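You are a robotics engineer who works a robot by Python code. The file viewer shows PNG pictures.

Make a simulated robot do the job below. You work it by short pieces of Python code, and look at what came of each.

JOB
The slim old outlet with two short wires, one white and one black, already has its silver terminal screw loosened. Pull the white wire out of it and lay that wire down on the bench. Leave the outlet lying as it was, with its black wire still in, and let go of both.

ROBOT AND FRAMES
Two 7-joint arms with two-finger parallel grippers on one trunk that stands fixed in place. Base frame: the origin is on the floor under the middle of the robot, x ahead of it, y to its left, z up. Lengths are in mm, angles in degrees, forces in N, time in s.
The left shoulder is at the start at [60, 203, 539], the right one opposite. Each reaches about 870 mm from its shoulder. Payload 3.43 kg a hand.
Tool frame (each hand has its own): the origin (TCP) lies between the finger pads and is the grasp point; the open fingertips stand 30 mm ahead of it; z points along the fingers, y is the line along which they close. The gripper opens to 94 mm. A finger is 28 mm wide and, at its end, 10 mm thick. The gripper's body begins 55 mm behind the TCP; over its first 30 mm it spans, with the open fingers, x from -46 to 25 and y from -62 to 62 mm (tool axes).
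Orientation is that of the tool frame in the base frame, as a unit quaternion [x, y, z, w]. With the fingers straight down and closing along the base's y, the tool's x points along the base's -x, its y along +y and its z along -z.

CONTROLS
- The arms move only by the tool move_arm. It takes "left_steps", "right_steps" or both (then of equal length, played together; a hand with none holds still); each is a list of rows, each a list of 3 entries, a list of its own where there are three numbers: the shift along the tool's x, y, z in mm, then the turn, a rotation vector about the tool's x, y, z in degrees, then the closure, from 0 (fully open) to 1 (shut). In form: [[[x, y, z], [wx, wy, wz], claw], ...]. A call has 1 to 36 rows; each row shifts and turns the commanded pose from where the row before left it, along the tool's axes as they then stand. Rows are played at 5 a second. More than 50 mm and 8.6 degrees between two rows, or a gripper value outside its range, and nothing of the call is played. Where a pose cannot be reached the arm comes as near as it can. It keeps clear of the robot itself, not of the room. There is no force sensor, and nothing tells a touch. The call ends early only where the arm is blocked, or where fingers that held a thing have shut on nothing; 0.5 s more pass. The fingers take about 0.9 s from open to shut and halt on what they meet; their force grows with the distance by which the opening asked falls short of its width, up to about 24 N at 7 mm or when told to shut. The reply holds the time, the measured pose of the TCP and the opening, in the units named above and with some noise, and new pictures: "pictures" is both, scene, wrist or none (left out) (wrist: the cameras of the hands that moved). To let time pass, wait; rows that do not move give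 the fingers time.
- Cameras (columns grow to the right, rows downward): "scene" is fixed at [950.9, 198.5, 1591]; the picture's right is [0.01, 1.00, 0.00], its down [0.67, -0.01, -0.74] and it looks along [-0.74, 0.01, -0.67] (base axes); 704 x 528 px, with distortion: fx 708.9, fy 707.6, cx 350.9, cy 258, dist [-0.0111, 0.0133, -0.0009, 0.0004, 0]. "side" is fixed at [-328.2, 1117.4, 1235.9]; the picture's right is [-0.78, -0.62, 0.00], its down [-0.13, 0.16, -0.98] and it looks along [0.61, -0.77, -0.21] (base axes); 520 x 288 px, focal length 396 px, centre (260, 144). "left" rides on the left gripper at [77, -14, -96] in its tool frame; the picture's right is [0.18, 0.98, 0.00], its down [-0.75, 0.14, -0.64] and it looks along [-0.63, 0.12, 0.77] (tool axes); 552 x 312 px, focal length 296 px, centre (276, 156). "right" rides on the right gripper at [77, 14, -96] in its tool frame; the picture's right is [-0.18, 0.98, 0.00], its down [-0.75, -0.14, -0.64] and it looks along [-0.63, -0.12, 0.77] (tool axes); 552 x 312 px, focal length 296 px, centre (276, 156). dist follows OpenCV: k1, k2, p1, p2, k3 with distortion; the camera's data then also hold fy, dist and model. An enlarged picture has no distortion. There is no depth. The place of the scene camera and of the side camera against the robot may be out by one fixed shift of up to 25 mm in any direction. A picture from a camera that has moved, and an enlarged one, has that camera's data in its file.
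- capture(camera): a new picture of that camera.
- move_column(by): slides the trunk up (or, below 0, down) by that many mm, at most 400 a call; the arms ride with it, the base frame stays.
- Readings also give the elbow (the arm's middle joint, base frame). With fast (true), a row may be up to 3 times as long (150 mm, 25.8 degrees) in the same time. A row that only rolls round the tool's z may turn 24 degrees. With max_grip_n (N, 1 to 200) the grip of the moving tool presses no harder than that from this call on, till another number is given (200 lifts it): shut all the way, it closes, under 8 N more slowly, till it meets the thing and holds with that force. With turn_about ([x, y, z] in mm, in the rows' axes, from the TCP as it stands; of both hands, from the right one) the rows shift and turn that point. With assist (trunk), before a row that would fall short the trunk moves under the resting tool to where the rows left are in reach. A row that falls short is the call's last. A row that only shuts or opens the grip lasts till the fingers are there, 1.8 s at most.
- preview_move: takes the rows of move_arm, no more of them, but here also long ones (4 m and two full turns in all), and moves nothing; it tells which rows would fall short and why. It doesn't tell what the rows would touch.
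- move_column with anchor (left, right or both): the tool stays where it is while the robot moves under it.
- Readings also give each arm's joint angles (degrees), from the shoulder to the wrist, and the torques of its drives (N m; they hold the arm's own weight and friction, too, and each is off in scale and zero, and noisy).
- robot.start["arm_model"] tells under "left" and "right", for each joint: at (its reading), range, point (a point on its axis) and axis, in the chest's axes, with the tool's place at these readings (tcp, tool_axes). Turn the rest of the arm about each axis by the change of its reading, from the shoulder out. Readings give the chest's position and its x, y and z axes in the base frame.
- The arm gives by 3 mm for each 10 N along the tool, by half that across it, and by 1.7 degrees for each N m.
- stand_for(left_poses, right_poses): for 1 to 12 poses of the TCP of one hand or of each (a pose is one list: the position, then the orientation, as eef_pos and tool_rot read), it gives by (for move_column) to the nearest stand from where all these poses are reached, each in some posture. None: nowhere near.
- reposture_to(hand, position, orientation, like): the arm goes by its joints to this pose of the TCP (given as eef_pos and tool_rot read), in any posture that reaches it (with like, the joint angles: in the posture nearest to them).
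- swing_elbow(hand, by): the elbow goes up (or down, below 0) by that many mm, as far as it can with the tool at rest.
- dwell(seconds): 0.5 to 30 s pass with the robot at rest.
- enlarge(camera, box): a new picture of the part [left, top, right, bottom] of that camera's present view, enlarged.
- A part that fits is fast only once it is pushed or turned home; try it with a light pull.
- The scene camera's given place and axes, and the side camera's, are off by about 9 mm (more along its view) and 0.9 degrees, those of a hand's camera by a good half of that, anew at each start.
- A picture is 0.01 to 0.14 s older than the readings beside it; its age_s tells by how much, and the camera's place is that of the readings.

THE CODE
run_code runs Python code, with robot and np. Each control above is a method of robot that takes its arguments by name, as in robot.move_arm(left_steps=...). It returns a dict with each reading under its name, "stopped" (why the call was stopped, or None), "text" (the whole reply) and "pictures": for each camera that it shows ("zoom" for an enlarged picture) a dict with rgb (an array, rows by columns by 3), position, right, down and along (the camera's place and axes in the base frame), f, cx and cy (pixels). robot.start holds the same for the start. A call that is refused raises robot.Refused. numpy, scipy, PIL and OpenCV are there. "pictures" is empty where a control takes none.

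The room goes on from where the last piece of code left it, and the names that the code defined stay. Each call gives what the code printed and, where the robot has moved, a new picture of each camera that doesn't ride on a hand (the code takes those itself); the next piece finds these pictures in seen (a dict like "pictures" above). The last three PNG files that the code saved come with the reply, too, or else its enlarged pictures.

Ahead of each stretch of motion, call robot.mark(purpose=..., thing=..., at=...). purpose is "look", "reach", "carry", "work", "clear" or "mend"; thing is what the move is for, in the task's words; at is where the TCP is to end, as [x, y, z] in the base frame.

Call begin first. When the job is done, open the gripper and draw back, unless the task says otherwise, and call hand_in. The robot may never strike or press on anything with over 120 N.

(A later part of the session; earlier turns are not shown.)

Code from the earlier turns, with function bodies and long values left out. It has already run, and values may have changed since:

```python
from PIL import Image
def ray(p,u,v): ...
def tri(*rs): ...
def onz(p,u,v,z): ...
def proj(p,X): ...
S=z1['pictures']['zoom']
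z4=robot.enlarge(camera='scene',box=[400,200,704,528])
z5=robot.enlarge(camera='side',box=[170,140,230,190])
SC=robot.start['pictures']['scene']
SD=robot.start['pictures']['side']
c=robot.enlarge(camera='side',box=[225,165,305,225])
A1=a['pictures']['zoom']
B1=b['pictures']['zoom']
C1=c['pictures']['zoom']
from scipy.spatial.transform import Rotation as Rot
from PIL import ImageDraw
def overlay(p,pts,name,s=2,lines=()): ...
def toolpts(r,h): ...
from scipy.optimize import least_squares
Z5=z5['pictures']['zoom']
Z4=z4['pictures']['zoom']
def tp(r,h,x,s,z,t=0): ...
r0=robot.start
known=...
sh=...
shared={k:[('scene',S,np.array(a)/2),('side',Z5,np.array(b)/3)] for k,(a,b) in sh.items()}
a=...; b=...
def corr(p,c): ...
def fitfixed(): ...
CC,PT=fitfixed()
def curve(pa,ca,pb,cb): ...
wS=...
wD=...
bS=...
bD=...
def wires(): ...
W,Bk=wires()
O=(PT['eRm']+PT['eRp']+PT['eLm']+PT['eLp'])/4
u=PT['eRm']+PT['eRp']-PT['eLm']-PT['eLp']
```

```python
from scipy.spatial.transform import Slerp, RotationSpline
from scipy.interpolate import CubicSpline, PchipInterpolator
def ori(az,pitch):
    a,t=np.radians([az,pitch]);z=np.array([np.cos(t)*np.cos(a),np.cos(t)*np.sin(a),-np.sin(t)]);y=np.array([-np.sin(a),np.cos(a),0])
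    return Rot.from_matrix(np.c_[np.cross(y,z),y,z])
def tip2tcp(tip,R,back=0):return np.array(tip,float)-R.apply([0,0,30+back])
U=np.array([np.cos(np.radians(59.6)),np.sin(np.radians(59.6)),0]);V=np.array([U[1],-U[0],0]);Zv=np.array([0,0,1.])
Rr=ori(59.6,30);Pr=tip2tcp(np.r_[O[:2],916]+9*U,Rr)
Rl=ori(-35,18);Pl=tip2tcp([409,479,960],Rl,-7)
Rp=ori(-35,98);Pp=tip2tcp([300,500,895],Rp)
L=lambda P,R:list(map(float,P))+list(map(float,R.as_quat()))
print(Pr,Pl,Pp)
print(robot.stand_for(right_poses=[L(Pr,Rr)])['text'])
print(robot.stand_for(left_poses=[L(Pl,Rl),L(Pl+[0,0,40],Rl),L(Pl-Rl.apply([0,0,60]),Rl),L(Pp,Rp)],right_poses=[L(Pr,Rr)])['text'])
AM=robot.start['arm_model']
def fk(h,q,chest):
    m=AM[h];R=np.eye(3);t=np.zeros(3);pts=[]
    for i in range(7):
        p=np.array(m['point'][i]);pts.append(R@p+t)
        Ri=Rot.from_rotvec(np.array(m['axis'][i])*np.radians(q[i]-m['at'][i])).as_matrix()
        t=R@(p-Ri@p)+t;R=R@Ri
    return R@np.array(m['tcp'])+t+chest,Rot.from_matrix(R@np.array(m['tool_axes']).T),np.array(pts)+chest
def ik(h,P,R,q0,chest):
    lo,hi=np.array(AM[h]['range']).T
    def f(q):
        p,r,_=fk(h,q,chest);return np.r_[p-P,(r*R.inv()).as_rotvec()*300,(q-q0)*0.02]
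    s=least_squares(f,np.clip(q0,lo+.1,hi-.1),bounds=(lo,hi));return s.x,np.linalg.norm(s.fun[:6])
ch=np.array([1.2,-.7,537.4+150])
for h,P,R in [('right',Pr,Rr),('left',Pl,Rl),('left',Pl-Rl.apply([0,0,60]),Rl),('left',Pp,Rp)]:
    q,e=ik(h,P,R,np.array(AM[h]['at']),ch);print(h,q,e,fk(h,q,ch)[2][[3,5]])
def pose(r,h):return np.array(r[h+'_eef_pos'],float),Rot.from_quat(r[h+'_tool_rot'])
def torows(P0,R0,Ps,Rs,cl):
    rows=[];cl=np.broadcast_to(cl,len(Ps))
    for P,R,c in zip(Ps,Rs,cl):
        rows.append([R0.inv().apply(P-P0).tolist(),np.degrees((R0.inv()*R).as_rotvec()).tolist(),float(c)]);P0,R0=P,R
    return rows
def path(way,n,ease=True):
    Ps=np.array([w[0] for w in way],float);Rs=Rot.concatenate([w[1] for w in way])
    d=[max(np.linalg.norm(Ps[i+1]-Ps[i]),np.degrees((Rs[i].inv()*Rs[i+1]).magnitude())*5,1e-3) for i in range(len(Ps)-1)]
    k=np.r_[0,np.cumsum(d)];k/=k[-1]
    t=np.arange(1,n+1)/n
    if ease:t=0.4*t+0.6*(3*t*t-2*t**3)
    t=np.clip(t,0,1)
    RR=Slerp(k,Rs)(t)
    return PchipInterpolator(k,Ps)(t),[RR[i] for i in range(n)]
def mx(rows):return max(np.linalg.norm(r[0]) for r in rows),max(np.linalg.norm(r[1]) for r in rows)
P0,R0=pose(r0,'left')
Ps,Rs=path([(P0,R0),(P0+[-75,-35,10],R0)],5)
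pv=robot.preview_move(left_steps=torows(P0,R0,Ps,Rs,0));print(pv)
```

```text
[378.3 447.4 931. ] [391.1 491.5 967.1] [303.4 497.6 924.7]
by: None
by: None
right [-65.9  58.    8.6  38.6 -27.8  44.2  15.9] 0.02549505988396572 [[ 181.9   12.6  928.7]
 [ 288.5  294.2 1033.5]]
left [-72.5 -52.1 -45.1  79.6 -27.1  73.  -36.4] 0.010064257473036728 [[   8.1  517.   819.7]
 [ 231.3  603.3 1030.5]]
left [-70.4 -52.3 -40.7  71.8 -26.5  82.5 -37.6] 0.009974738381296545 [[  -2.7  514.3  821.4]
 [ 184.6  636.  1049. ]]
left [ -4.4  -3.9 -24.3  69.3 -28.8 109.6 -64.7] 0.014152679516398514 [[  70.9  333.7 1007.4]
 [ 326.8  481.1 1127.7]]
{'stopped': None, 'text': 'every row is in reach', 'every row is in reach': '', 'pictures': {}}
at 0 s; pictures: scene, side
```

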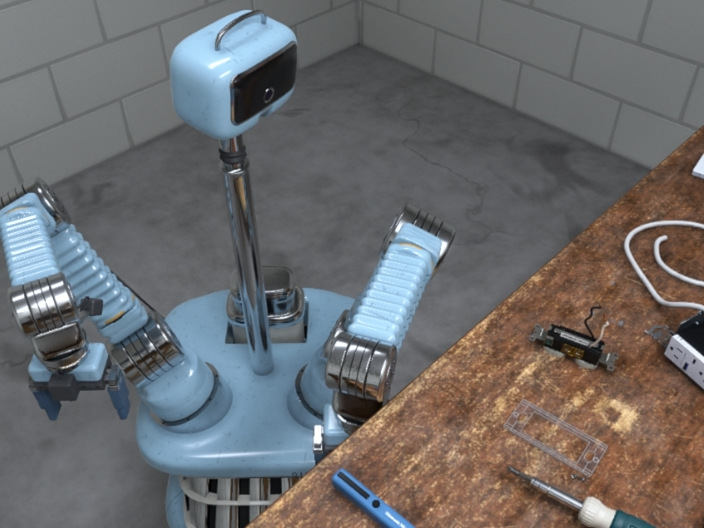

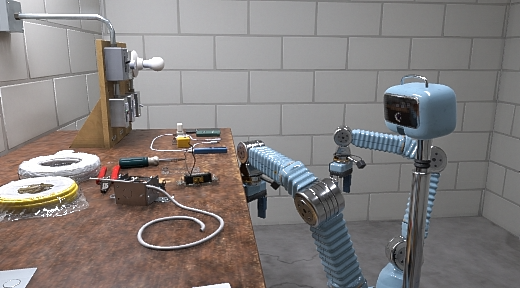

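```python
for uu in [9,-5,-20]:
  for th in [10,15,20,25,30,35]:
    R=ori(59.6,th);P=tip2tcp(np.r_[O[:2],915]+uu*U,R)
    print(uu,th,robot.stand_for(right_poses=[L(P,R)])['text'],'|',robot.stand_for(right_poses=[L(P,R*Rot.from_euler('z',180,degrees=True))])['text'])
print(robot.stand_for(left_poses=[L(Pl,Rl),L(Pl+[0,0,40],Rl),L(Pl-Rl.apply([0,0,60]),Rl),L(Pp,Rp)])['text'])
```

```text
9 10 by: None | by: None
9 15 by: None | by: None
9 20 by: None | by: None
9 25 by: None | by: None
9 30 by: None | by: None
9 35 by: None | by: None
-5 10 by: None | by: None
-5 15 by: None | by: None
-5 20 by: None | by: None
-5 25 by: None | by: None
-5 30 by: None | by: None
-5 35 by: None | by: None
-20 10 by: None | by: None
-20 15 by: None | by: None
-20 20 by: None | by: None
-20 25 by: None | by: None
-20 30 by: None | by: None
-20 35 by: None | by: None
by: 100.0
at 0 s; pictures: scene, side
```

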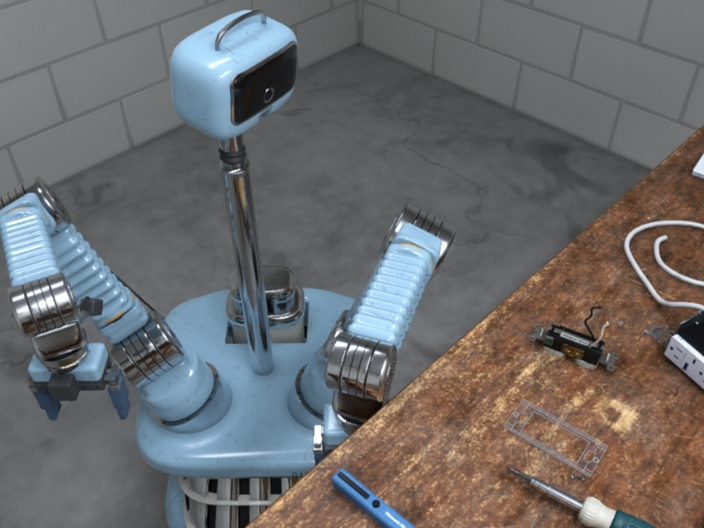

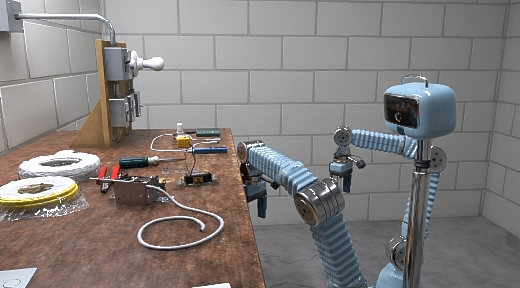

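```python
PL0,RL0=pose(r0,'left');PR0,RR0=pose(r0,'right')
dz=np.array([0,0,150.])
Ps,Rs=path([(PR0,RR0),(Pr-dz,Rr)],30);rr=torows(PR0,RR0,Ps,Rs,0)
print(robot.preview_move(right_steps=rr)['text'])
Ps,Rs=path([(PL0,RL0),(np.array([300,280,870.]),ori(-10,65)),(Pl-dz,Rl)],30);rl=torows(PL0,RL0,Ps,Rs,0)
print(robot.preview_move(right_steps=rr,left_steps=rl)['text'])
```

```text
right hand would fall short: row 21, 22, 23, 24, 25, 26, 27, 28, 29, 30 (row 21: the arm would meet the other arm; short by 22.0 mm and 3.0 degrees; the last pose is in reach with the trunk moved by 100.0 mm; with assist the robot looks for a place from which the rows are in reach)
every row is in reach
at 0 s; pictures: scene, side
```

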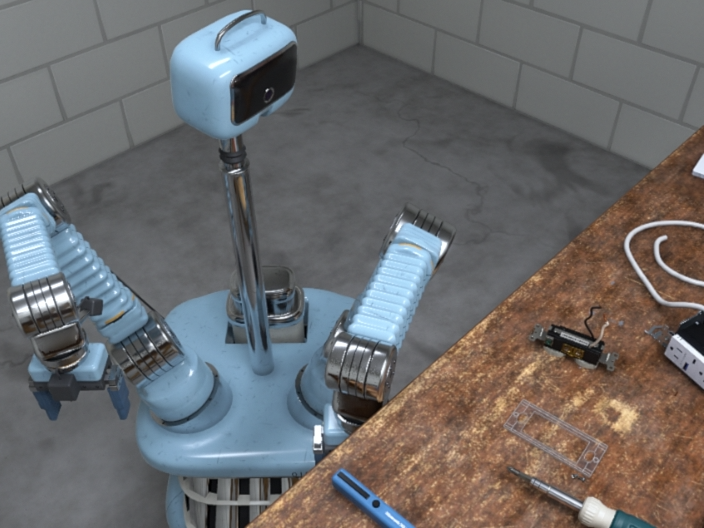

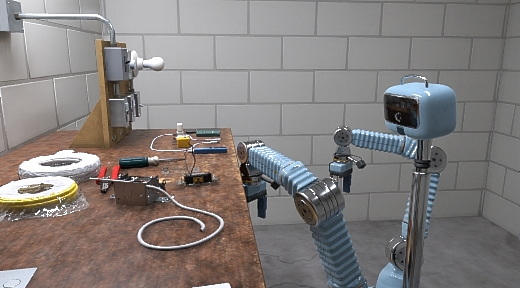

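```python
EDGE=690.;BZ=894.
def dbench(X):
    X=np.atleast_2d(X);a=(EDGE-X[:,0]-X[:,1])/2**.5;b=X[:,2]-BZ
    return np.where((a>0)&(b>0),np.hypot(a,b),np.maximum(a,b))
def armclear(h,q,ch):
    p=fk(h,q,ch)[2];t=np.linspace(0,1,20)[:,None]
    return min(dbench(p[i]+t*(p[i+1]-p[i])).min() for i in(2,3,4))
def handpts(h,P,R,g=94):
    s=-1 if h=='left' else 1
    pts=[[x,y*(g/2+10),30] for x in(-14,14) for y in(-1,1)]+[[x,y,z] for x in(-25,25) for y in(-62,62) for z in(-50,-100)]+[[-48,y,z] for y in(-22,22) for z in(-55,-100)]+[[85+x,15*s+y,-105+z] for x in(-17,17) for y in(-15,15) for z in(-17,17)]
    return P+R.apply(pts)
def family(h,P,R,ch,q):
    lo,hi=np.array(AM[h]['range']).T
    for ez in range(820,1040,20):
        def f(q):
            p,r,pp=fk(h,q,ch);return np.r_[p-P,(r*R.inv()).as_rotvec()*300,(pp[3,2]-ez)*.1]
        s=least_squares(f,q,bounds=(lo,hi));q=s.x;print(ez,q,round(np.linalg.norm(s.fun[:6]),1),fk(h,q,ch)[2][3],round(armclear(h,q,ch)))
family('left',Pl,Rl,ch,np.array([-72.5,-52.1,-45.1,79.6,-27.1,73.,-36.4]))
def sim(h,Ps,Rs,q,ch,every=2):
    for i,(P,R) in enumerate(zip(Ps,Rs)):
        q,e=ik(h,P,R,q,ch)
        if i%every==0 or i==len(Ps)-1:print(i,P,q,round(e,1),fk(h,q,ch)[2][3],'arm',round(armclear(h,q,ch)),'hand',round(dbench(handpts(h,P,R)).min()))
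    return q
q=np.array(AM['left']['at'])
PA=np.array([320,205,800.]);RA=ori(-8,85)
q=sim('left',*path([(PL0,RL0),(np.array([365,190,735.]),ori(-3,90)),(PA,RA)],7),q,ch-dz,1)
Plpre=Pl-Rl.apply([0,0,50])+[0,0,10]
q=sim('left',*path([(PA+dz,RA),(np.array([305,370,1010.]),ori(-20,55)),(Plpre,Rl)],16),q,ch)
print(q)
```

```text
820 [-72.4 -52.  -45.1  79.6 -26.9  72.9 -36.5] 0.0 [  7.9 516.9 820. ] 26
840 [-67.9 -48.3 -48.7  79.6 -19.1  70.8 -41.8] 0.0 [ -4.9 505.3 840. ] 43
860 [-63.5 -44.5 -52.1  79.6 -11.2  69.4 -47.2] 0.0 [-14.2 492.2 860. ] 60
880 [-59.2 -40.5 -55.2  79.6  -3.2  68.7 -52.9] 0.0 [-20.2 477.7 880. ] 75
900 [-54.8 -36.4 -58.1  79.6   4.9  68.8 -58.6] 0.0 [-22.9 461.8 900. ] 88
920 [-50.2 -32.  -60.8  79.6  13.2  69.7 -64.4] 0.0 [-22.2 444.5 920. ] 101
940 [-45.  -27.2 -63.2  79.6  21.8  71.4 -70.3] 0.0 [-17.3 425.4 940. ] 112
960 [-38.7 -21.8 -65.2  79.6  30.8  74.3 -76.3] 0.0 [ -7.5 404.1 960. ] 122
980 [-29.7 -15.5 -65.4  79.6  40.7  78.6 -82.5] 0.0 [  9.5 379.8 980. ] 130
1000 [ -5.8  -7.3 -53.9  79.5  52.9  85.9 -89.4] 0.0 [  40.7  349.5 1000. ] 137
1020 [127.2  -9.1  59.3  79.5  71.  100.2 -97. ] 0.0 [ 106.5  310.3 1013. ] 137
0 [410.1 198.1 723.8] [-21.4   3.7  -0.   88.4 -18.6  95.3  20.4] 0.0 [114.5 298.7 865.4] arm 67 hand -4
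1 [389.3 192.9 727.2] [-22.5   0.8   1.   91.5 -18.4  95.8  21.5] 0.0 [ 98.  304.1 866.1] arm 85 hand 14
2 [367.8 190.1 733.8] [-23.5  -2.    2.1  93.7 -18.   97.   22. ] 0.0 [ 81.5 310.  865.7] arm 104 hand 31
3 [349.6 191.  745.7] [-24.5  -5.1   3.1  94.8 -18.1  98.2  21.6] 0.0 [ 64.3 316.5 864.1] arm 123 hand 43
4 [334.7 194.8 765.1] [-25.3  -7.4   4.1  93.5 -18.3 100.7  20.6] 0.0 [ 51.5 321.5 862.2] arm 142 hand 51
5 [324.9 200.3 785.6] [-25.9  -8.6   4.8  90.8 -18.7 103.6  19.2] 0.0 [ 45. 324. 861.] arm 158 hand 55
6 [320. 205. 800.] [-26.3  -8.9   5.1  88.3 -19.  105.7  18. ] 0.0 [ 42.9 324.8 860.6] arm 168 hand 55
0 [317.4 217.2 956.4] [-26.1 -10.7   4.3  88.  -19.6 105.3  15.5] 0.0 [  33.6  329.3 1008.2] arm 251 hand 64
2 [311.1 254.1 975.1] [-25.9 -15.4   1.1  86.4 -20.9 103.7   7.5] 0.0 [   9.2  341.3 1000.2] arm 257 hand 62
4 [306.6 302.  995.9] [-26.5 -20.4  -4.5  83.7 -21.6 100.5  -3.2] 0.0 [-15.1 355.  988.6] arm 260 hand 69
6 [ 305.1  354.  1009.1] [-29.  -25.2 -12.6  81.5 -20.6  95.2 -14.7] 0.0 [-36.  372.2 972.9] arm 251 hand 82
8 [ 307.5  404.2 1009.8] [-34.5 -30.4 -23.2  80.5 -17.4  88.8 -25.3] 0.0 [-51.1 397.6 950.2] arm 221 hand 84
10 [ 318.5  449.4 1007.8] [-43.2 -34.6 -34.3  77.8 -13.9  83.9 -34.3] 0.0 [-49.9 428.3 924.7] arm 178 hand 84
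12 [ 333.6  485.8 1002.5] [-52.6 -38.8 -42.9  74.6 -11.8  80.7 -41.1] 0.0 [-38.3 458.8 897.1] arm 130 hand 58
14 [347.4 511.  995.5] [-59.8 -42.7 -48.1  72.  -10.9  79.  -45.7] 0.0 [-24.4 481.4 872.7] arm 89 hand 36
15 [352.1 518.8 992.6] [-62.1 -44.  -49.5  71.1 -10.7  78.5 -47.2] 0.0 [-19.  488.4 864.1] arm 75 hand 29
[-62.1 -44.  -49.5  71.1 -10.7  78.5 -47.2]
at 0 s; pictures: none, as the robot has not moved
```

```python
def show(r):
    print(r['stopped'],'t',r.get('t'))
    for k in r:
        if k.startswith(('left','right','chest pos','trunk')):print(' ',k,np.round(r[k],3).tolist())
Ps,Rs=path([(PL0,RL0),(np.array([365,188,735.]),ori(-3,90)),(PA,RA)],7);rl=torows(PL0,RL0,Ps,Rs,np.linspace(0,.3,7))
PB=np.array([315,-110,775.]);RB=ori(14,76)
Ps,Rs=path([(PR0,RR0),(PB,RB)],7);rr=torows(PR0,RR0,Ps,Rs,np.linspace(0,.3,7))
print(mx(rl),mx(rr));pv=robot.preview_move(left_steps=rl,right_steps=rr)['text'];print(pv)
assert 'every row' in pv
robot.mark(purpose='reach',thing='old outlet and its white wire',at=PA.tolist())
r=robot.move_arm(left_steps=rl,right_steps=rr);show(r)
if r['stopped'] is None and np.linalg.norm(pose(r,'left')[0]-PA)<8:
    robot.mark(purpose='reach',thing='old outlet and its white wire',at=(PA+dz).tolist())
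    r=robot.move_column(by=float(687.4-r['chest position'][2]));show(r)
```

```text
(np.float64(24.88211676722069), np.float64(2.182104225799351)) (np.float64(19.460823934152323), np.float64(3.655195919507722))
every row is in reach
None t 2.6
  left_eef_pos [321.3, 206.1, 803.1]
  left_tool_rot [0.071, 0.997, -0.005, 0.043]
  left_finger_gap 65.9
  left_joint angles [-26.1, -8.6, 5.5, 87.1, -19.0, 106.6, 17.8]
  left_joint torques [-1.33, -1.25, 3.31, -6.42, -0.03, -0.16, -0.05]
  left_elbow [45.2, 323.1, 861.4]
  right_eef_pos [312.3, -111.2, 776.3]
  right_tool_rot [-0.123, 0.985, 0.014, 0.122]
  right_finger_gap 65.8
  right_joint angles [-36.8, -8.4, 9.6, 98.0, -20.1, 92.3, 29.2]
  right_joint torques [-1.31, -2.0, 2.61, -5.46, -0.1, -0.26, 0.0]
  right_elbow [46.2, -324.6, 859.9]
  left joints allow a turn about the tool's z of [190.0, -160.0]
  right joints allow a turn about the tool's z of [140.0, -200.0]
  trunk travel left (down, up) [-94.0, 156.0]
  chest position [1.0, -0.6, 537.4]
None t 5.1
  left_eef_pos [320.6, 206.3, 952.8]
  left_tool_rot [0.071, 0.997, -0.005, 0.043]
  left_finger_gap 65.9
  left_joint angles [-25.9, -8.7, 5.5, 87.3, -18.9, 106.5, 17.6]
  left_joint torques [-1.61, -1.27, 3.17, -7.43, 0.05, -0.02, -0.03]
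  left_elbow [40.6, 325.3, 1010.2]
  right_eef_pos [314.3, -110.8, 926.1]
  right_tool_rot [-0.123, 0.985, 0.014, 0.122]
  right_finger_gap 65.8
  right_joint angles [-37.8, -8.3, 8.8, 98.0, -20.2, 92.3, 29.3]
  right_joint torques [-1.69, -1.68, 2.73, -5.46, -0.11, -0.16, 0.0]
  right_elbow [48.8, -324.6, 1013.6]
  trunk travel left (down, up) [-244.0, 6.0]
  chest position [1.1, -0.4, 687.7]
at 5 s; pictures: scene, side
```

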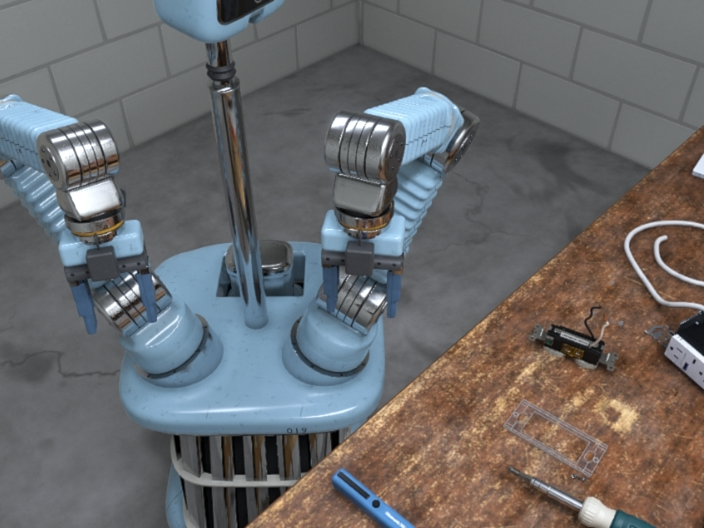

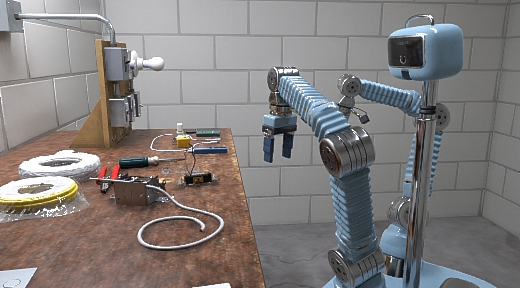

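```python
def zoom(cam,X,w):
    base={'scene':SC,'side':SD}[cam];u,v=proj(corr(base,CC[cam]),X);H,Wd=base['rgb'].shape[:2];h=w*H/Wd
    l=float(np.clip(u-w/2,0,Wd-w));t=float(np.clip(v-h/2,0,H-h))
    return robot.enlarge(camera=cam,box=[round(l),round(t),round(l+w),round(t+h)])['pictures']['zoom']
def tips(r,h):return [tp(r,h,x,s,30) for x in(-14,14) for s in(-1,1)]
r1=r
A2=zoom('scene',r['left_eef_pos'],118);B2=zoom('side',r['left_eef_pos'],87)
overlay(corr(A2,CC['scene']),tips(r,'left'),'a.png',2);overlay(corr(B2,CC['side']),tips(r,'left'),'b.png',3)
c=robot.capture(camera='left');print(c['text'],c.keys());LC1=c['pictures']['left'];overlay(LC1,tips(r,'left'),'c.png',3)
RC1=robot.capture(camera='right')['pictures']['right']
```

```text
taken dict_keys(['stopped', 'text', 'taken', 'pictures'])
at 5 s; pictures: a.png, b.png, c.png
```

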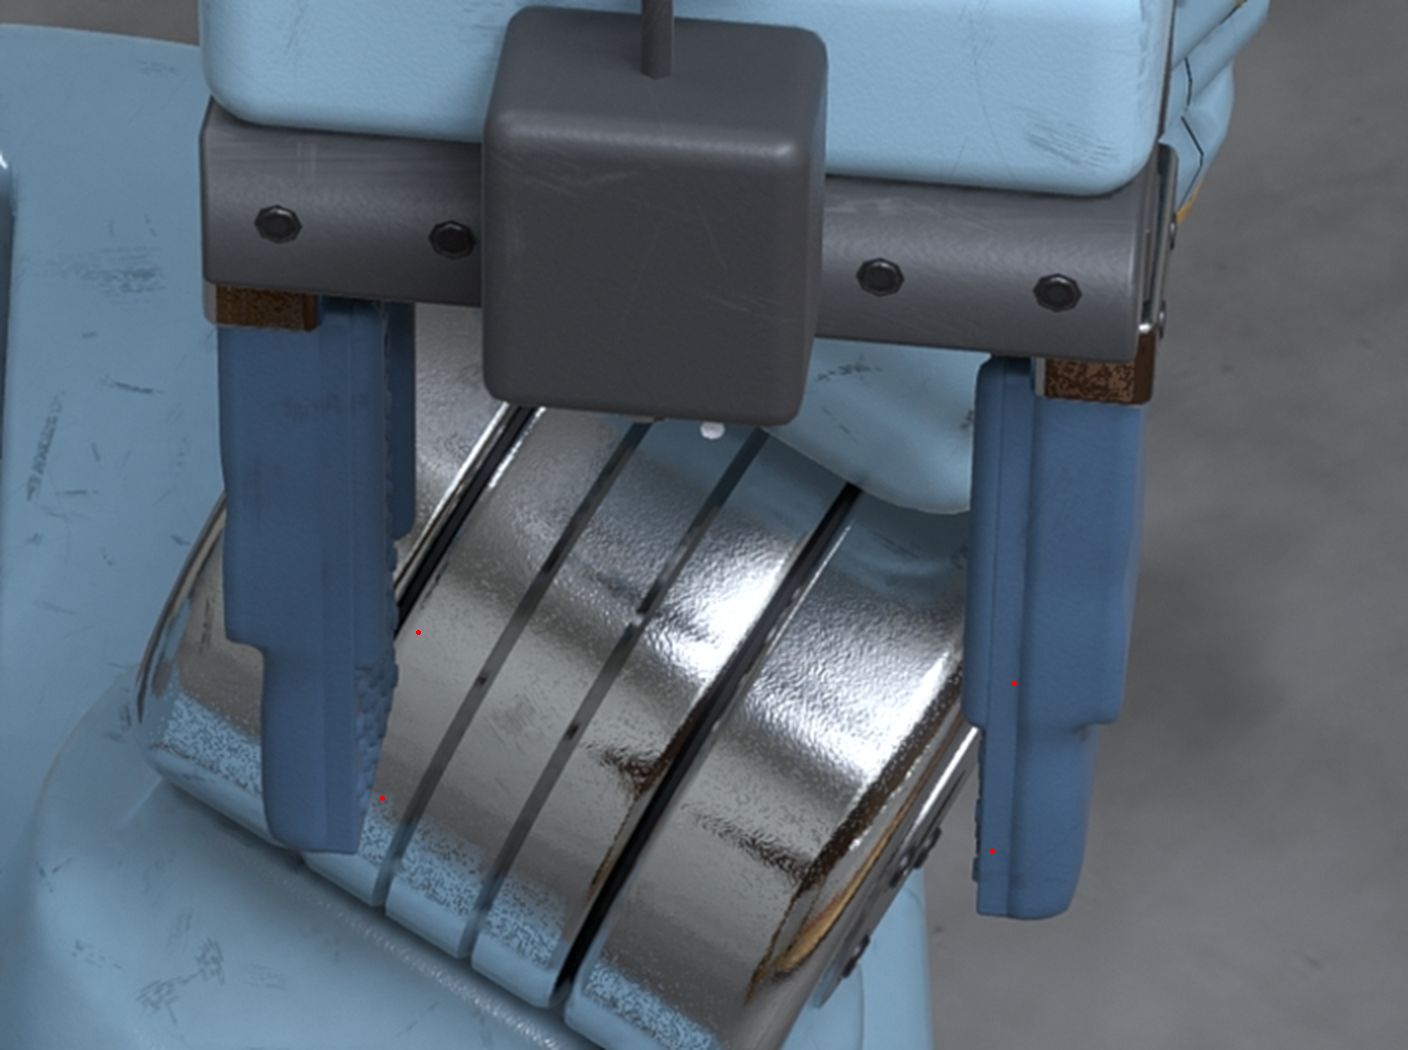

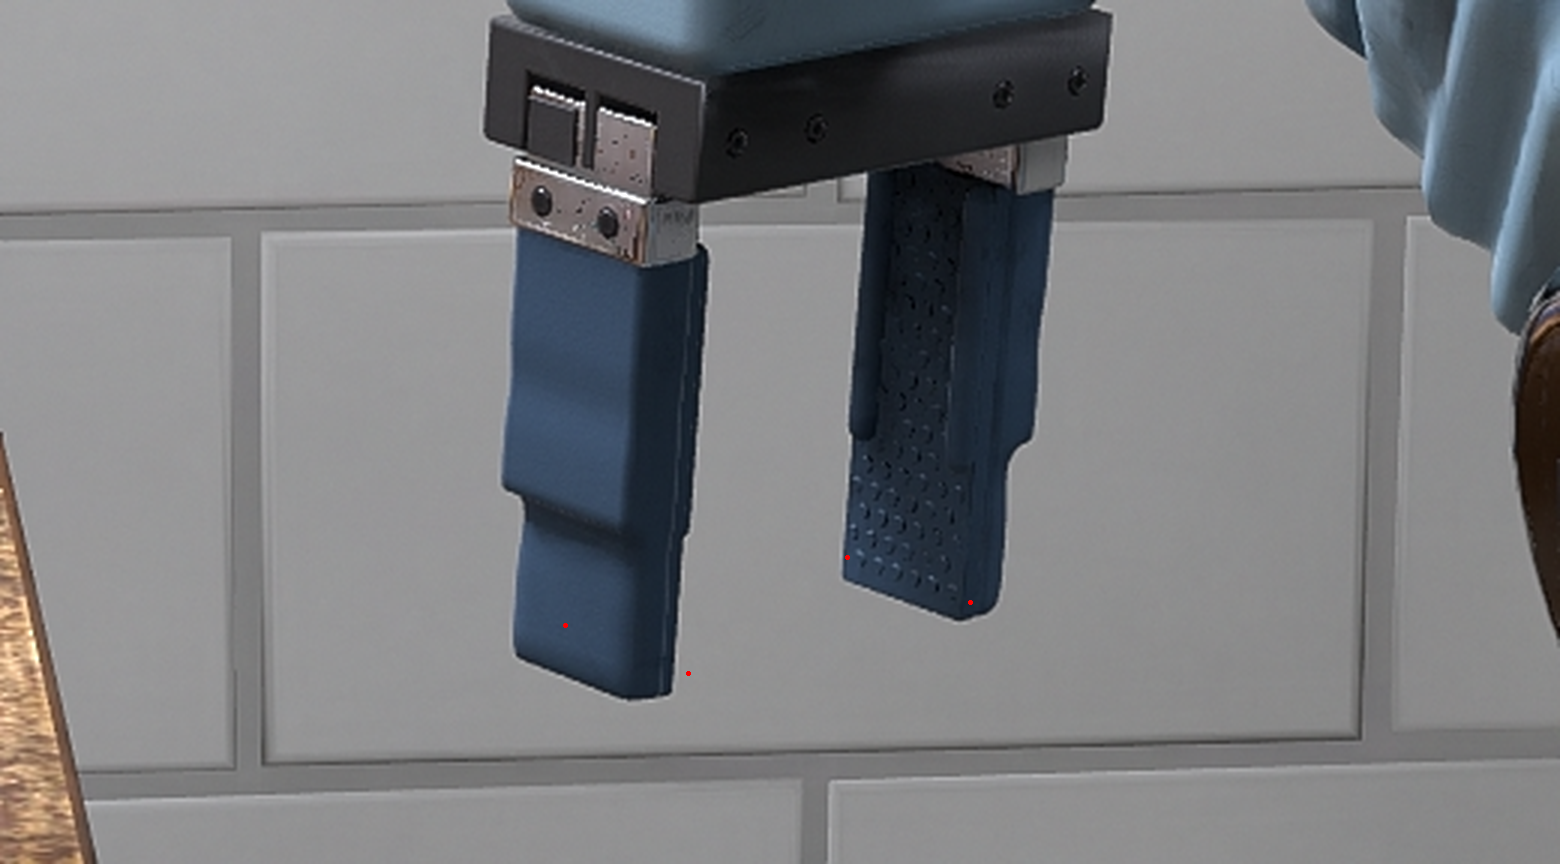

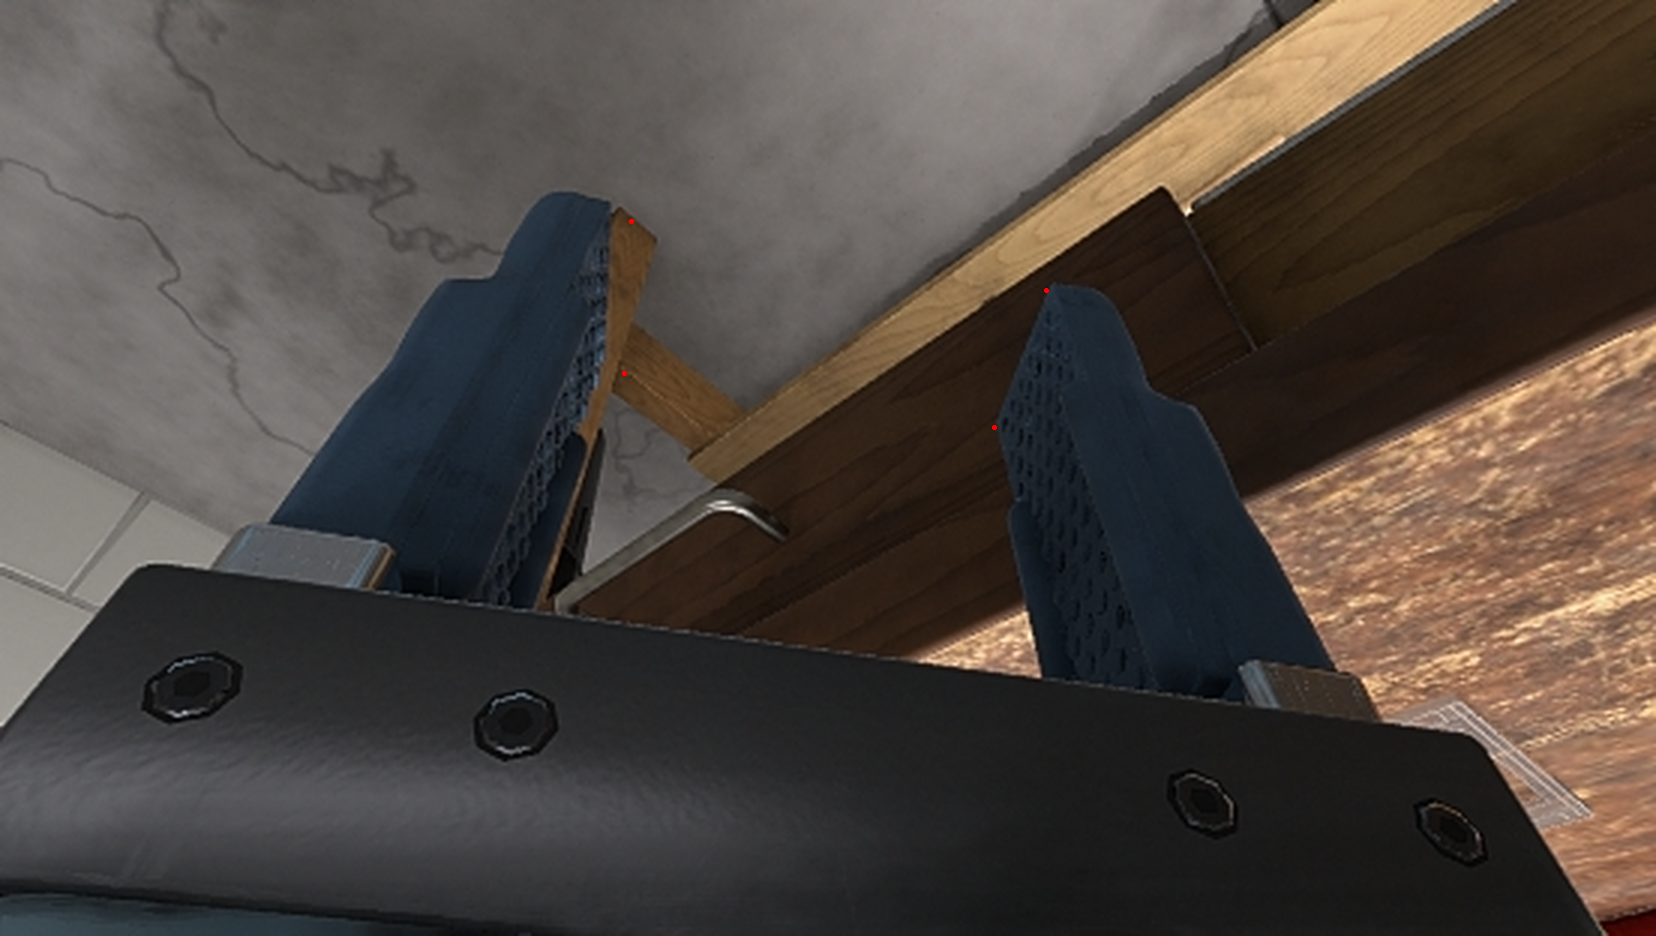

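```python
known+=[('scene',A2,np.array((357,852))/2,tp(r1,'left',-14,-1,30)),('scene',A2,np.array((396,680))/2,tp(r1,'left',14,-1,30)),('scene',A2,np.array((977,914))/2,tp(r1,'left',-14,1,30)),
('side',B2,np.array((843,578))/3,tp(r1,'left',-14,-1,30)),('side',B2,np.array((960,620))/3,tp(r1,'left',14,-1,30)),('side',B2,np.array((672,693))/3,tp(r1,'left',14,1,30))]
CC,PT=fitfixed()
O=(PT['eRm']+PT['eRp']+PT['eLm']+PT['eLp'])/4;u=PT['eRm']+PT['eRp']-PT['eLm']-PT['eLp'];print(O,u/2,np.degrees(np.arctan2(u[1],u[0])))
for k in['wins','bbase','ph1']:print(k,PT[k])
for z in [890,895]:
    print(z,[onz(corr(SC,CC['scene']),*p,z) for p in [(246,527),(704,126)]],[onz(corr(SD,CC['side']),*p,z) for p in [(231,128),(265,287)]])
PL1,RL1=pose(r1,'left');PR1,RR1=pose(r1,'right')
G=PT['wins']+[-3,-1,-14]
for az,th in [(-35,18),(-35,25),(-42,22)]:
  Rl=ori(az,th);Pl=tip2tcp(G,Rl,-6);Plpre=Pl-Rl.apply([0,0,55])+[0,0,8]
  for mid in [([305,370,1010.],-20,55),([330,370,1020.],-5,45),([280,370,1000.],-35,65),([345,370,1030.],-30,65),([300,420,1010.],0,40)]:
    q=np.array(r1['left_joint angles'])
    Ps,Rs=path([(PL1,RL1),(np.array(mid[0]),ori(*mid[1:])),(Plpre,Rl)],12)
    for P,R in zip(Ps,Rs):q,e=ik('left',P,R,q,ch)
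    c1=armclear('left',q,ch);q,e=ik('left',(Pl+Plpre)/2,Rl,q,ch);q,e=ik('left',Pl,Rl,q,ch)
    print(az,th,mid,round(c1),round(armclear('left',q,ch)),fk('left',q,ch)[2][3])
```

```text
22.214405868996675 [-6.3 -3.6 -8.8  7.6 -2.7  1.8 -0.4 -0.5  0.1 -8.7  2.1 -3.3  0.3  0.6
  0.6] [0.9 0.9 0.7]
[381.6 466.1 910.2] [49.2 85.4 -0.2] 60.06364590273632
wins [406.1 484.3 981.5]
bbase [386.  486.  926.1]
ph1 [480.1 385.8 901.2]
890 [array([601.8,  81.6, 890. ]), array([-152.3,  835. ,  890. ])] [array([ 893.7, -205.9,  890. ]), array([-23. , 704.6, 890. ])]
895 [array([604.4,  82.4, 895. ]), array([-144.4,  830.3,  895. ])] [array([ 875.2, -186.1,  895. ]), array([-27.8, 710.8, 895. ])]
-35 18 ([305, 370, 1010.0], -20, 55) 78 62 [-13.3 492.3 860.3]
-35 18 ([330, 370, 1020.0], -5, 45) 65 48 [ -5.2 503.5 843.5]
-35 18 ([280, 370, 1000.0], -35, 65) 88 73 [-17.9 482.9 873.3]
-35 18 ([345, 370, 1030.0], -30, 65) 134 120 [-14.4 417.5 947.6]
-35 18 ([300, 420, 1010.0], 0, 40) 53 36 [  3.8 512.2 829.1]
-35 25 ([305, 370, 1010.0], -20, 55) 102 85 [ -0.7 478.5 886. ]
-35 25 ([330, 370, 1020.0], -5, 45) 89 72 [  5.3 489.5 871.6]
-35 25 ([280, 370, 1000.0], -35, 65) 111 96 [ -4.1 468.8 898. ]
-35 25 ([345, 370, 1030.0], -30, 65) 159 144 [  7.9 398.  967.8]
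-35 25 ([300, 420, 1010.0], 0, 40) 76 57 [ 13.3 499.5 857.2]
-42 22 ([305, 370, 1010.0], -20, 55) 71 58 [ 20.1 492.6 870.4]
-42 22 ([330, 370, 1020.0], -5, 45) 58 44 [ 27.  502.  856.2]
-42 22 ([280, 370, 1000.0], -35, 65) 80 69 [ 16.  484.4 882. ]
-42 22 ([345, 370, 1030.0], -30, 65) 134 131 [ 27.8 410.8 961.5]
-42 22 ([300, 420, 1010.0], 0, 40) 45 28 [ 36.3 510.6 841.3]
at 5 s; pictures: none, as the robot has not moved
```

```python
BZ=900.;EDGE=684.
U=np.array([np.cos(np.radians(60)),np.sin(np.radians(60)),0]);V=np.array([U[1],-U[0],0])
Rl=ori(-37,20);Pl=tip2tcp(G,Rl,-6);Plpre=Pl-Rl.apply([0,0,60])+[0,0,10]
Rr=ori(60,30);Pr=tip2tcp(np.r_[O[:2],922]+7*U,Rr);Prpre=Pr-Rr.apply([0,0,85])
LP=path([(PL1,RL1),(np.array([322,370,1030.]),ori(-30,65)),(Plpre,Rl)],20)
RP=path([(PR1,RR1),(np.array([305,130,965.]),ori(38,52)),(Prpre,Rr)],20)
q=sim('left',*LP,np.array(r1['left_joint angles']),ch);q=sim('left',[Pl],[Rl],q,ch)
q=sim('right',*RP,np.array(r1['right_joint angles']),ch);q=sim('right',[Pr],[Rr],q,ch)
rl=torows(PL1,RL1,*LP,np.minimum(np.linspace(.34,1.1,20),1-13/94.2));rr=torows(PR1,RR1,*RP,np.minimum(np.linspace(.34,1.1,20),1-50/94.2))
print(mx(rl),mx(rr),robot.preview_move(left_steps=rl,right_steps=rr)['text'])
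print(Plpre+Rl.apply([85,-15,-105]),Pl+Rl.apply([85,-15,-105]))
```

```text
0 [320.6 216.1 959.4] [-25.6  -9.4   4.5  86.3 -19.1 106.5  14.6] 0.0 [  40.3  326.1 1010. ] arm 244 hand 57
2 [320.7 244.8 978.1] [-25.  -11.1   1.8  82.4 -19.8 107.3   6.2] 0.0 [  32.1  331.1 1007.4] arm 246 hand 56
4 [ 320.9  282.2 1000.8] [-24.6 -12.4  -2.5  76.6 -19.8 108.1  -5.2] 0.0 [  25.9  336.  1004.8] arm 246 hand 68
6 [ 321.3  324.4 1020.7] [-24.2 -13.1  -8.6  69.9 -18.1 108.4 -18.6] 0.0 [  23.5  340.6 1002.5] arm 244 hand 87
8 [ 322.   367.4 1030. ] [-24.4 -13.5 -17.2  64.5 -13.8 107.4 -33. ] 0.0 [ 22.4 346.5 999.7] arm 239 hand 97
10 [ 323.6  408.9 1029.8] [-25.7 -16.2 -27.8  63.8  -5.9 101.6 -42.2] 0.0 [  8.8 359.1 991.6] arm 231 hand 97
12 [ 327.   447.2 1027.9] [-30.1 -18.1 -40.2  62.8   2.8  97.1 -50.5] 0.0 [  2.2 373.9 982.2] arm 212 hand 96
14 [ 331.2  480.2 1023.4] [-37.8 -20.5 -52.4  62.    9.7  93.7 -56.7] 0.0 [ -0.9 393.7 969. ] arm 185 hand 92
16 [ 335.5  506.4 1016.5] [-45.7 -24.2 -60.8  61.8  13.1  90.7 -60.5] 0.0 [ -4.  416.3 951.4] arm 154 hand 67
18 [ 338.8  524.8 1009.2] [-50.8 -27.7 -65.   62.   14.7  88.4 -62.8] 0.0 [ -6.6 434.7 934.6] arm 128 hand 47
19 [ 340.   530.8 1006.2] [-52.4 -29.1 -66.1  62.1  15.1  87.6 -63.6] 0.0 [ -7.4 440.9 928.3] arm 119 hand 40
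0 [385.  496.9 975.7] [-51.1 -28.8 -64.2  74.3  15.6  76.  -65.9] 0.0 [ -9.4 438.  930.6] arm 106 hand 10
0 [313.  -98.8 928.6] [-38.4  -7.5   9.5  97.6 -20.1  91.3  29.7] 0.0 [  49.1 -322.6 1012.3] arm 442 hand 285
2 [309.8 -63.1 936. ] [-40.7  -5.5  12.2  96.7 -20.6  88.3  31.5] 0.0 [  56.9 -314.7 1015.3] arm 435 hand 264
4 [307.  -14.9 945.1] [-43.5  -2.1  15.4  94.9 -22.1  84.   33.5] 0.0 [  69.6 -300.3 1019.7] arm 425 hand 234
6 [305.5  42.2 954.6] [-46.8   2.7  18.5  92.2 -25.2  78.8  35.3] 0.0 [  86.2 -278.4 1024.5] arm 409 hand 200
8 [305.  104.7 962.6] [-50.2   8.5  20.8  88.9 -29.7  72.7  36.4] 0.0 [ 104.2 -249.1 1027.9] arm 387 hand 163
10 [305.9 169.2 968.3] [-53.2  15.1  22.1  84.7 -34.1  66.3  37.1] 0.0 [ 122.  -214.5 1028. ] arm 360 hand 127
12 [310.7 231.9 973.1] [-55.5  22.2  22.7  79.1 -37.7  60.   36.5] 0.0 [ 139.4 -176.2 1023.4] arm 328 hand 91
14 [318.2 289.3 976.7] [-57.2  29.3  22.9  72.6 -40.6  54.4  34.5] 0.0 [ 154.9 -137.3 1013.9] arm 295 hand 57
16 [326.2 337.8 978.7] [-58.4  36.   23.4  65.5 -42.6  50.1  31.5] 0.0 [ 167.7 -101.5 1000.4] arm 265 hand 50
18 [332.9 373.8 979.4] [-59.2  41.6  24.   59.1 -43.6  47.3  28.2] 0.0 [176.8 -72.7 986. ] arm 241 hand 52
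19 [335.3 386.  979.5] [-59.4  43.7  24.4  56.6 -43.8  46.5  26.9] 0.0 [179.7 -62.5 980.1] arm 233 hand 52
0 [372.1 449.7 937. ] [-61.9  59.8  24.5  36.4 -44.   48.3  20.3] 0.0 [194.5  13.6 921. ] arm 158 hand 10
(np.float64(23.39022720825543), np.float64(5.299049006224591)) (np.float64(32.34947299635049), np.float64(4.422654916999711)) every row is in reach
[229.  595.7 962.2] [274.  561.8 931.7]
at 5 s; pictures: scene, side
```

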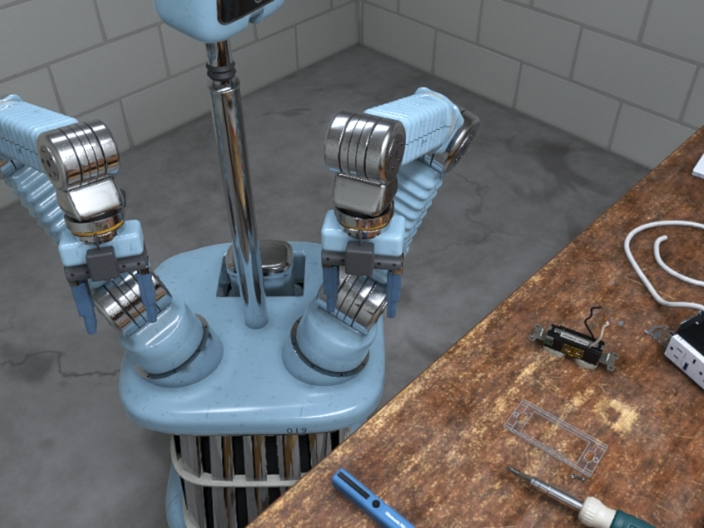

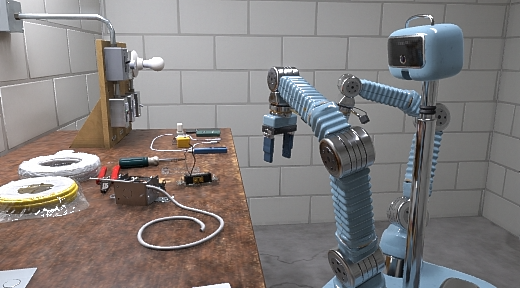

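```python
Rl=ori(-37,22);Pl=tip2tcp(G,Rl,-6);Plpre=Pl-Rl.apply([0,0,60])+[0,0,6]
LP=path([(PL1,RL1),(np.array([322,370,1030.]),ori(-30,65)),(Plpre,Rl)],20)
rl=torows(PL1,RL1,*LP,np.minimum(np.linspace(.34,1.1,20),1-30/94.2))
assert 'every row' in robot.preview_move(left_steps=rl,right_steps=rr)['text']
robot.mark(purpose='reach',thing='old outlet and its white wire',at=Plpre.tolist())
r=r2=robot.move_arm(left_steps=rl,right_steps=rr);show(r);print(Plpre,Prpre)
LC2=robot.capture(camera='left')['pictures']['left'];RC2=robot.capture(camera='right')['pictures']['right']
fp=[PT[k] for k in sh]
overlay(LC2,fp,'a.png',3);overlay(RC2,fp,'b.png',3)
```

```text
None t 10.3
  left_eef_pos [338.1, 531.5, 1007.8]
  left_tool_rot [0.262, 0.786, -0.178, 0.531]
  left_finger_gap 28.9
  left_joint angles [-49.9, -25.8, -68.0, 60.9, 18.3, 89.8, -65.2]
  left_joint torques [-0.86, 7.87, 6.94, -5.41, 1.05, -0.29, -0.03]
  left_elbow [-2.4, 431.5, 942.5]
  right_eef_pos [335.7, 385.8, 978.6]
  right_tool_rot [-0.431, 0.751, 0.251, 0.432]
  right_finger_gap 51.3
  right_joint angles [-59.0, 43.3, 25.2, 57.3, -44.8, 46.5, 27.9]
  right_joint torques [-2.39, -15.96, 3.32, -5.94, -0.28, -0.93, 0.02]
  right_elbow [179.2, -64.1, 983.5]
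  left joints allow a turn about the tool's z of [150.0, -250.0]
  right joints allow a turn about the tool's z of [180.0, -200.0]
  trunk travel left (down, up) [-244.0, 6.0]
  chest position [1.0, 1.5, 689.1]
[ 340.9  530.2 1004.9] [335.3 386.  979.5]
at 10 s; pictures: scene, side, a.png, b.png
```

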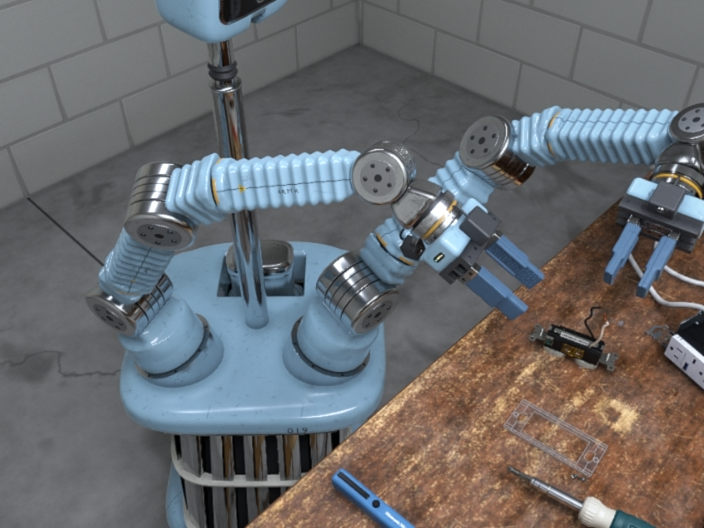

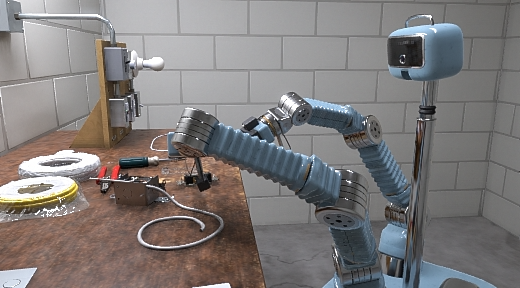

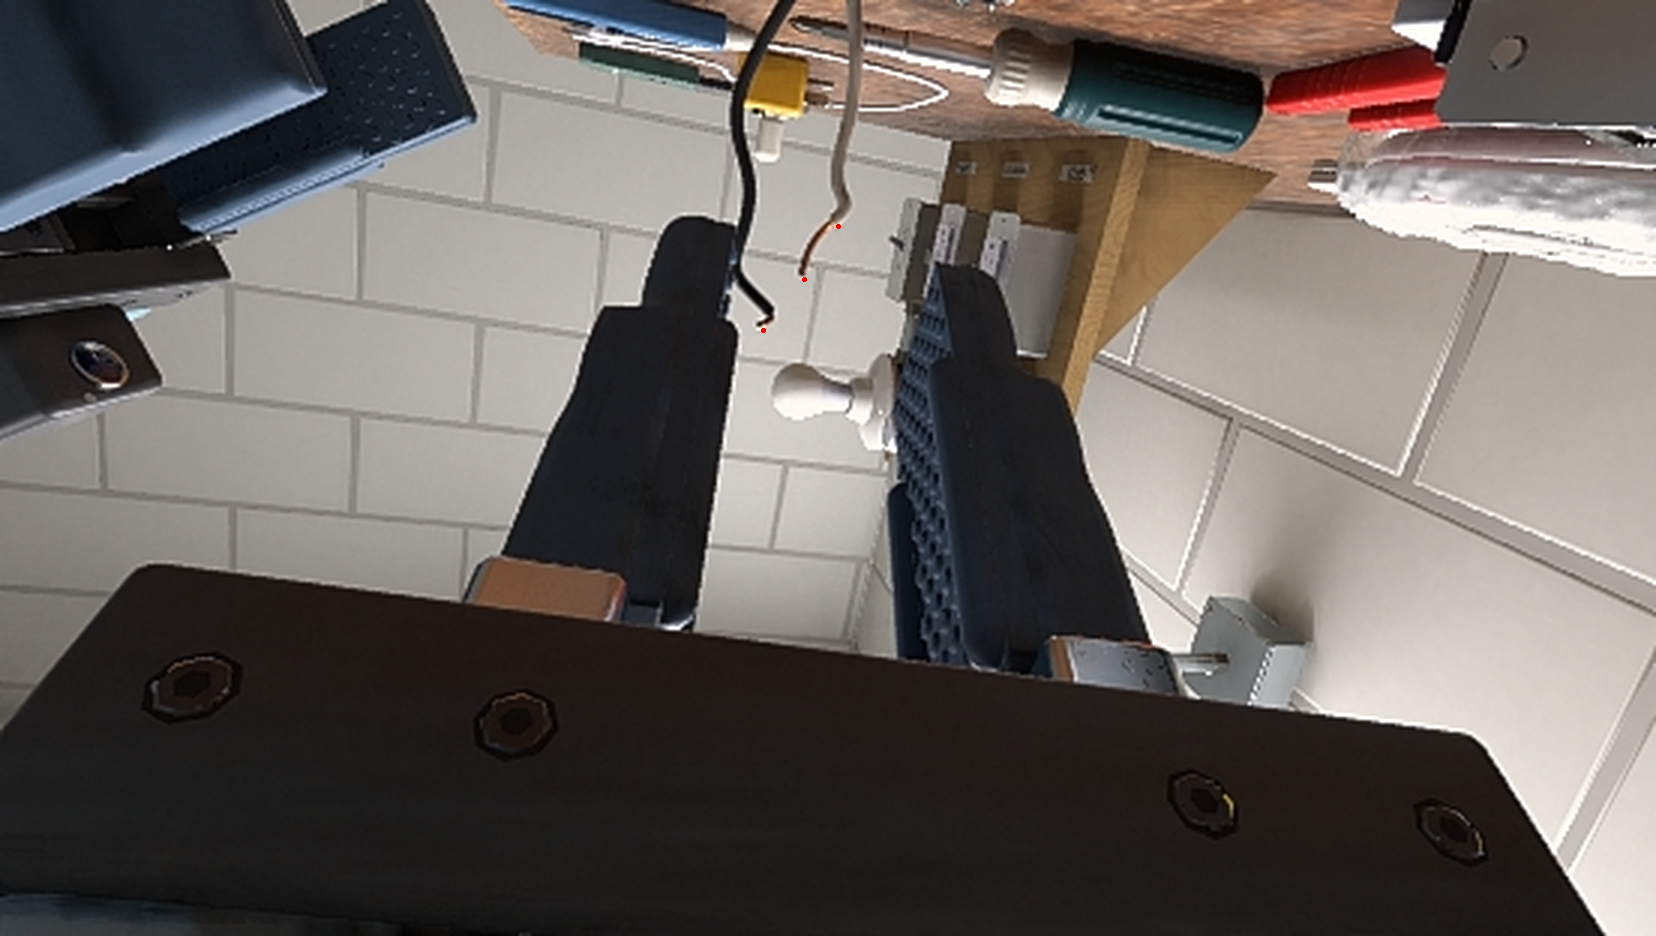

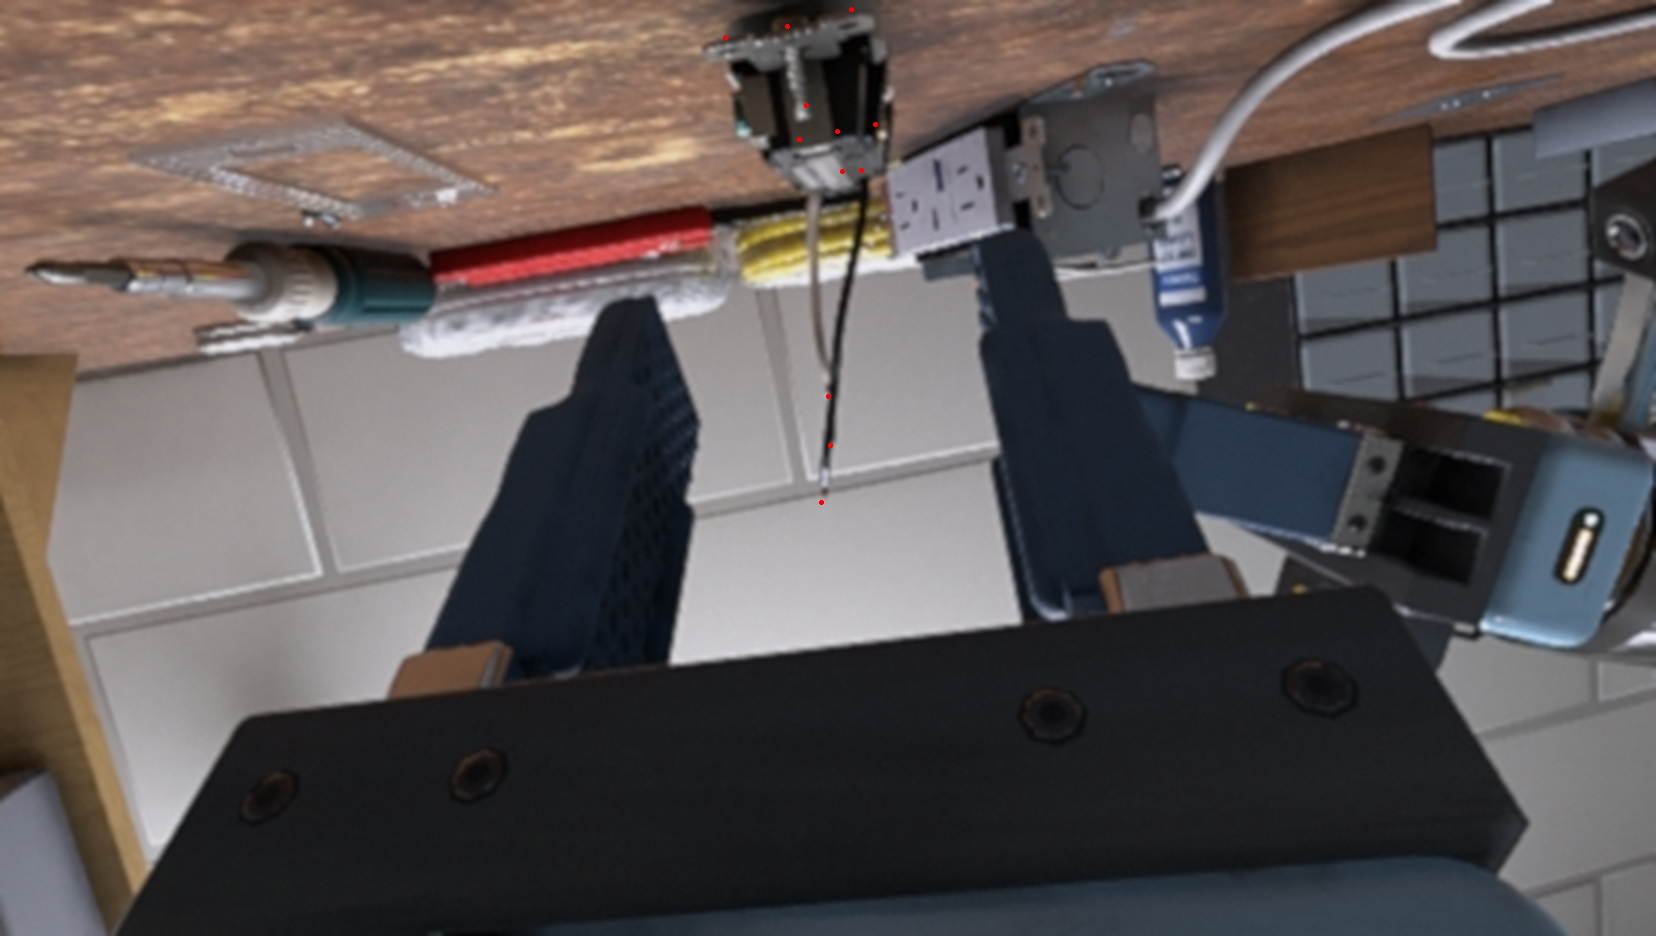

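```python
A3=robot.enlarge(camera='scene',box=[485,240,665,375])['pictures']['zoom']
overlay(corr(A3,CC['scene']),tips(r2,'left')+tips(r2,'right')+fp,'a.png',2.2)
LZ2=robot.enlarge(camera='left',box=[170,0,382,120])['pictures']['zoom']
RZ2=robot.enlarge(camera='right',box=[120,0,421,170])['pictures']['zoom']
overlay(LZ2,tips(r2,'left'),'b.png',3);overlay(RZ2,tips(r2,'right'),'c.png',3)
for i in range(4):print(robot.capture(camera='left')['pictures']['left']['position'],robot.capture(camera='right')['pictures']['right']['position'])
```

```text
[236.3 589.9 974. ] [262.8 289.5 961.2]
[236.3 589.9 974. ] [262.8 289.5 961.2]
[236.3 589.9 974. ] [262.8 289.5 961.2]
[236.3 589.9 974. ] [262.8 289.5 961.2]
at 10 s; pictures: a.png, b.png, c.png
```

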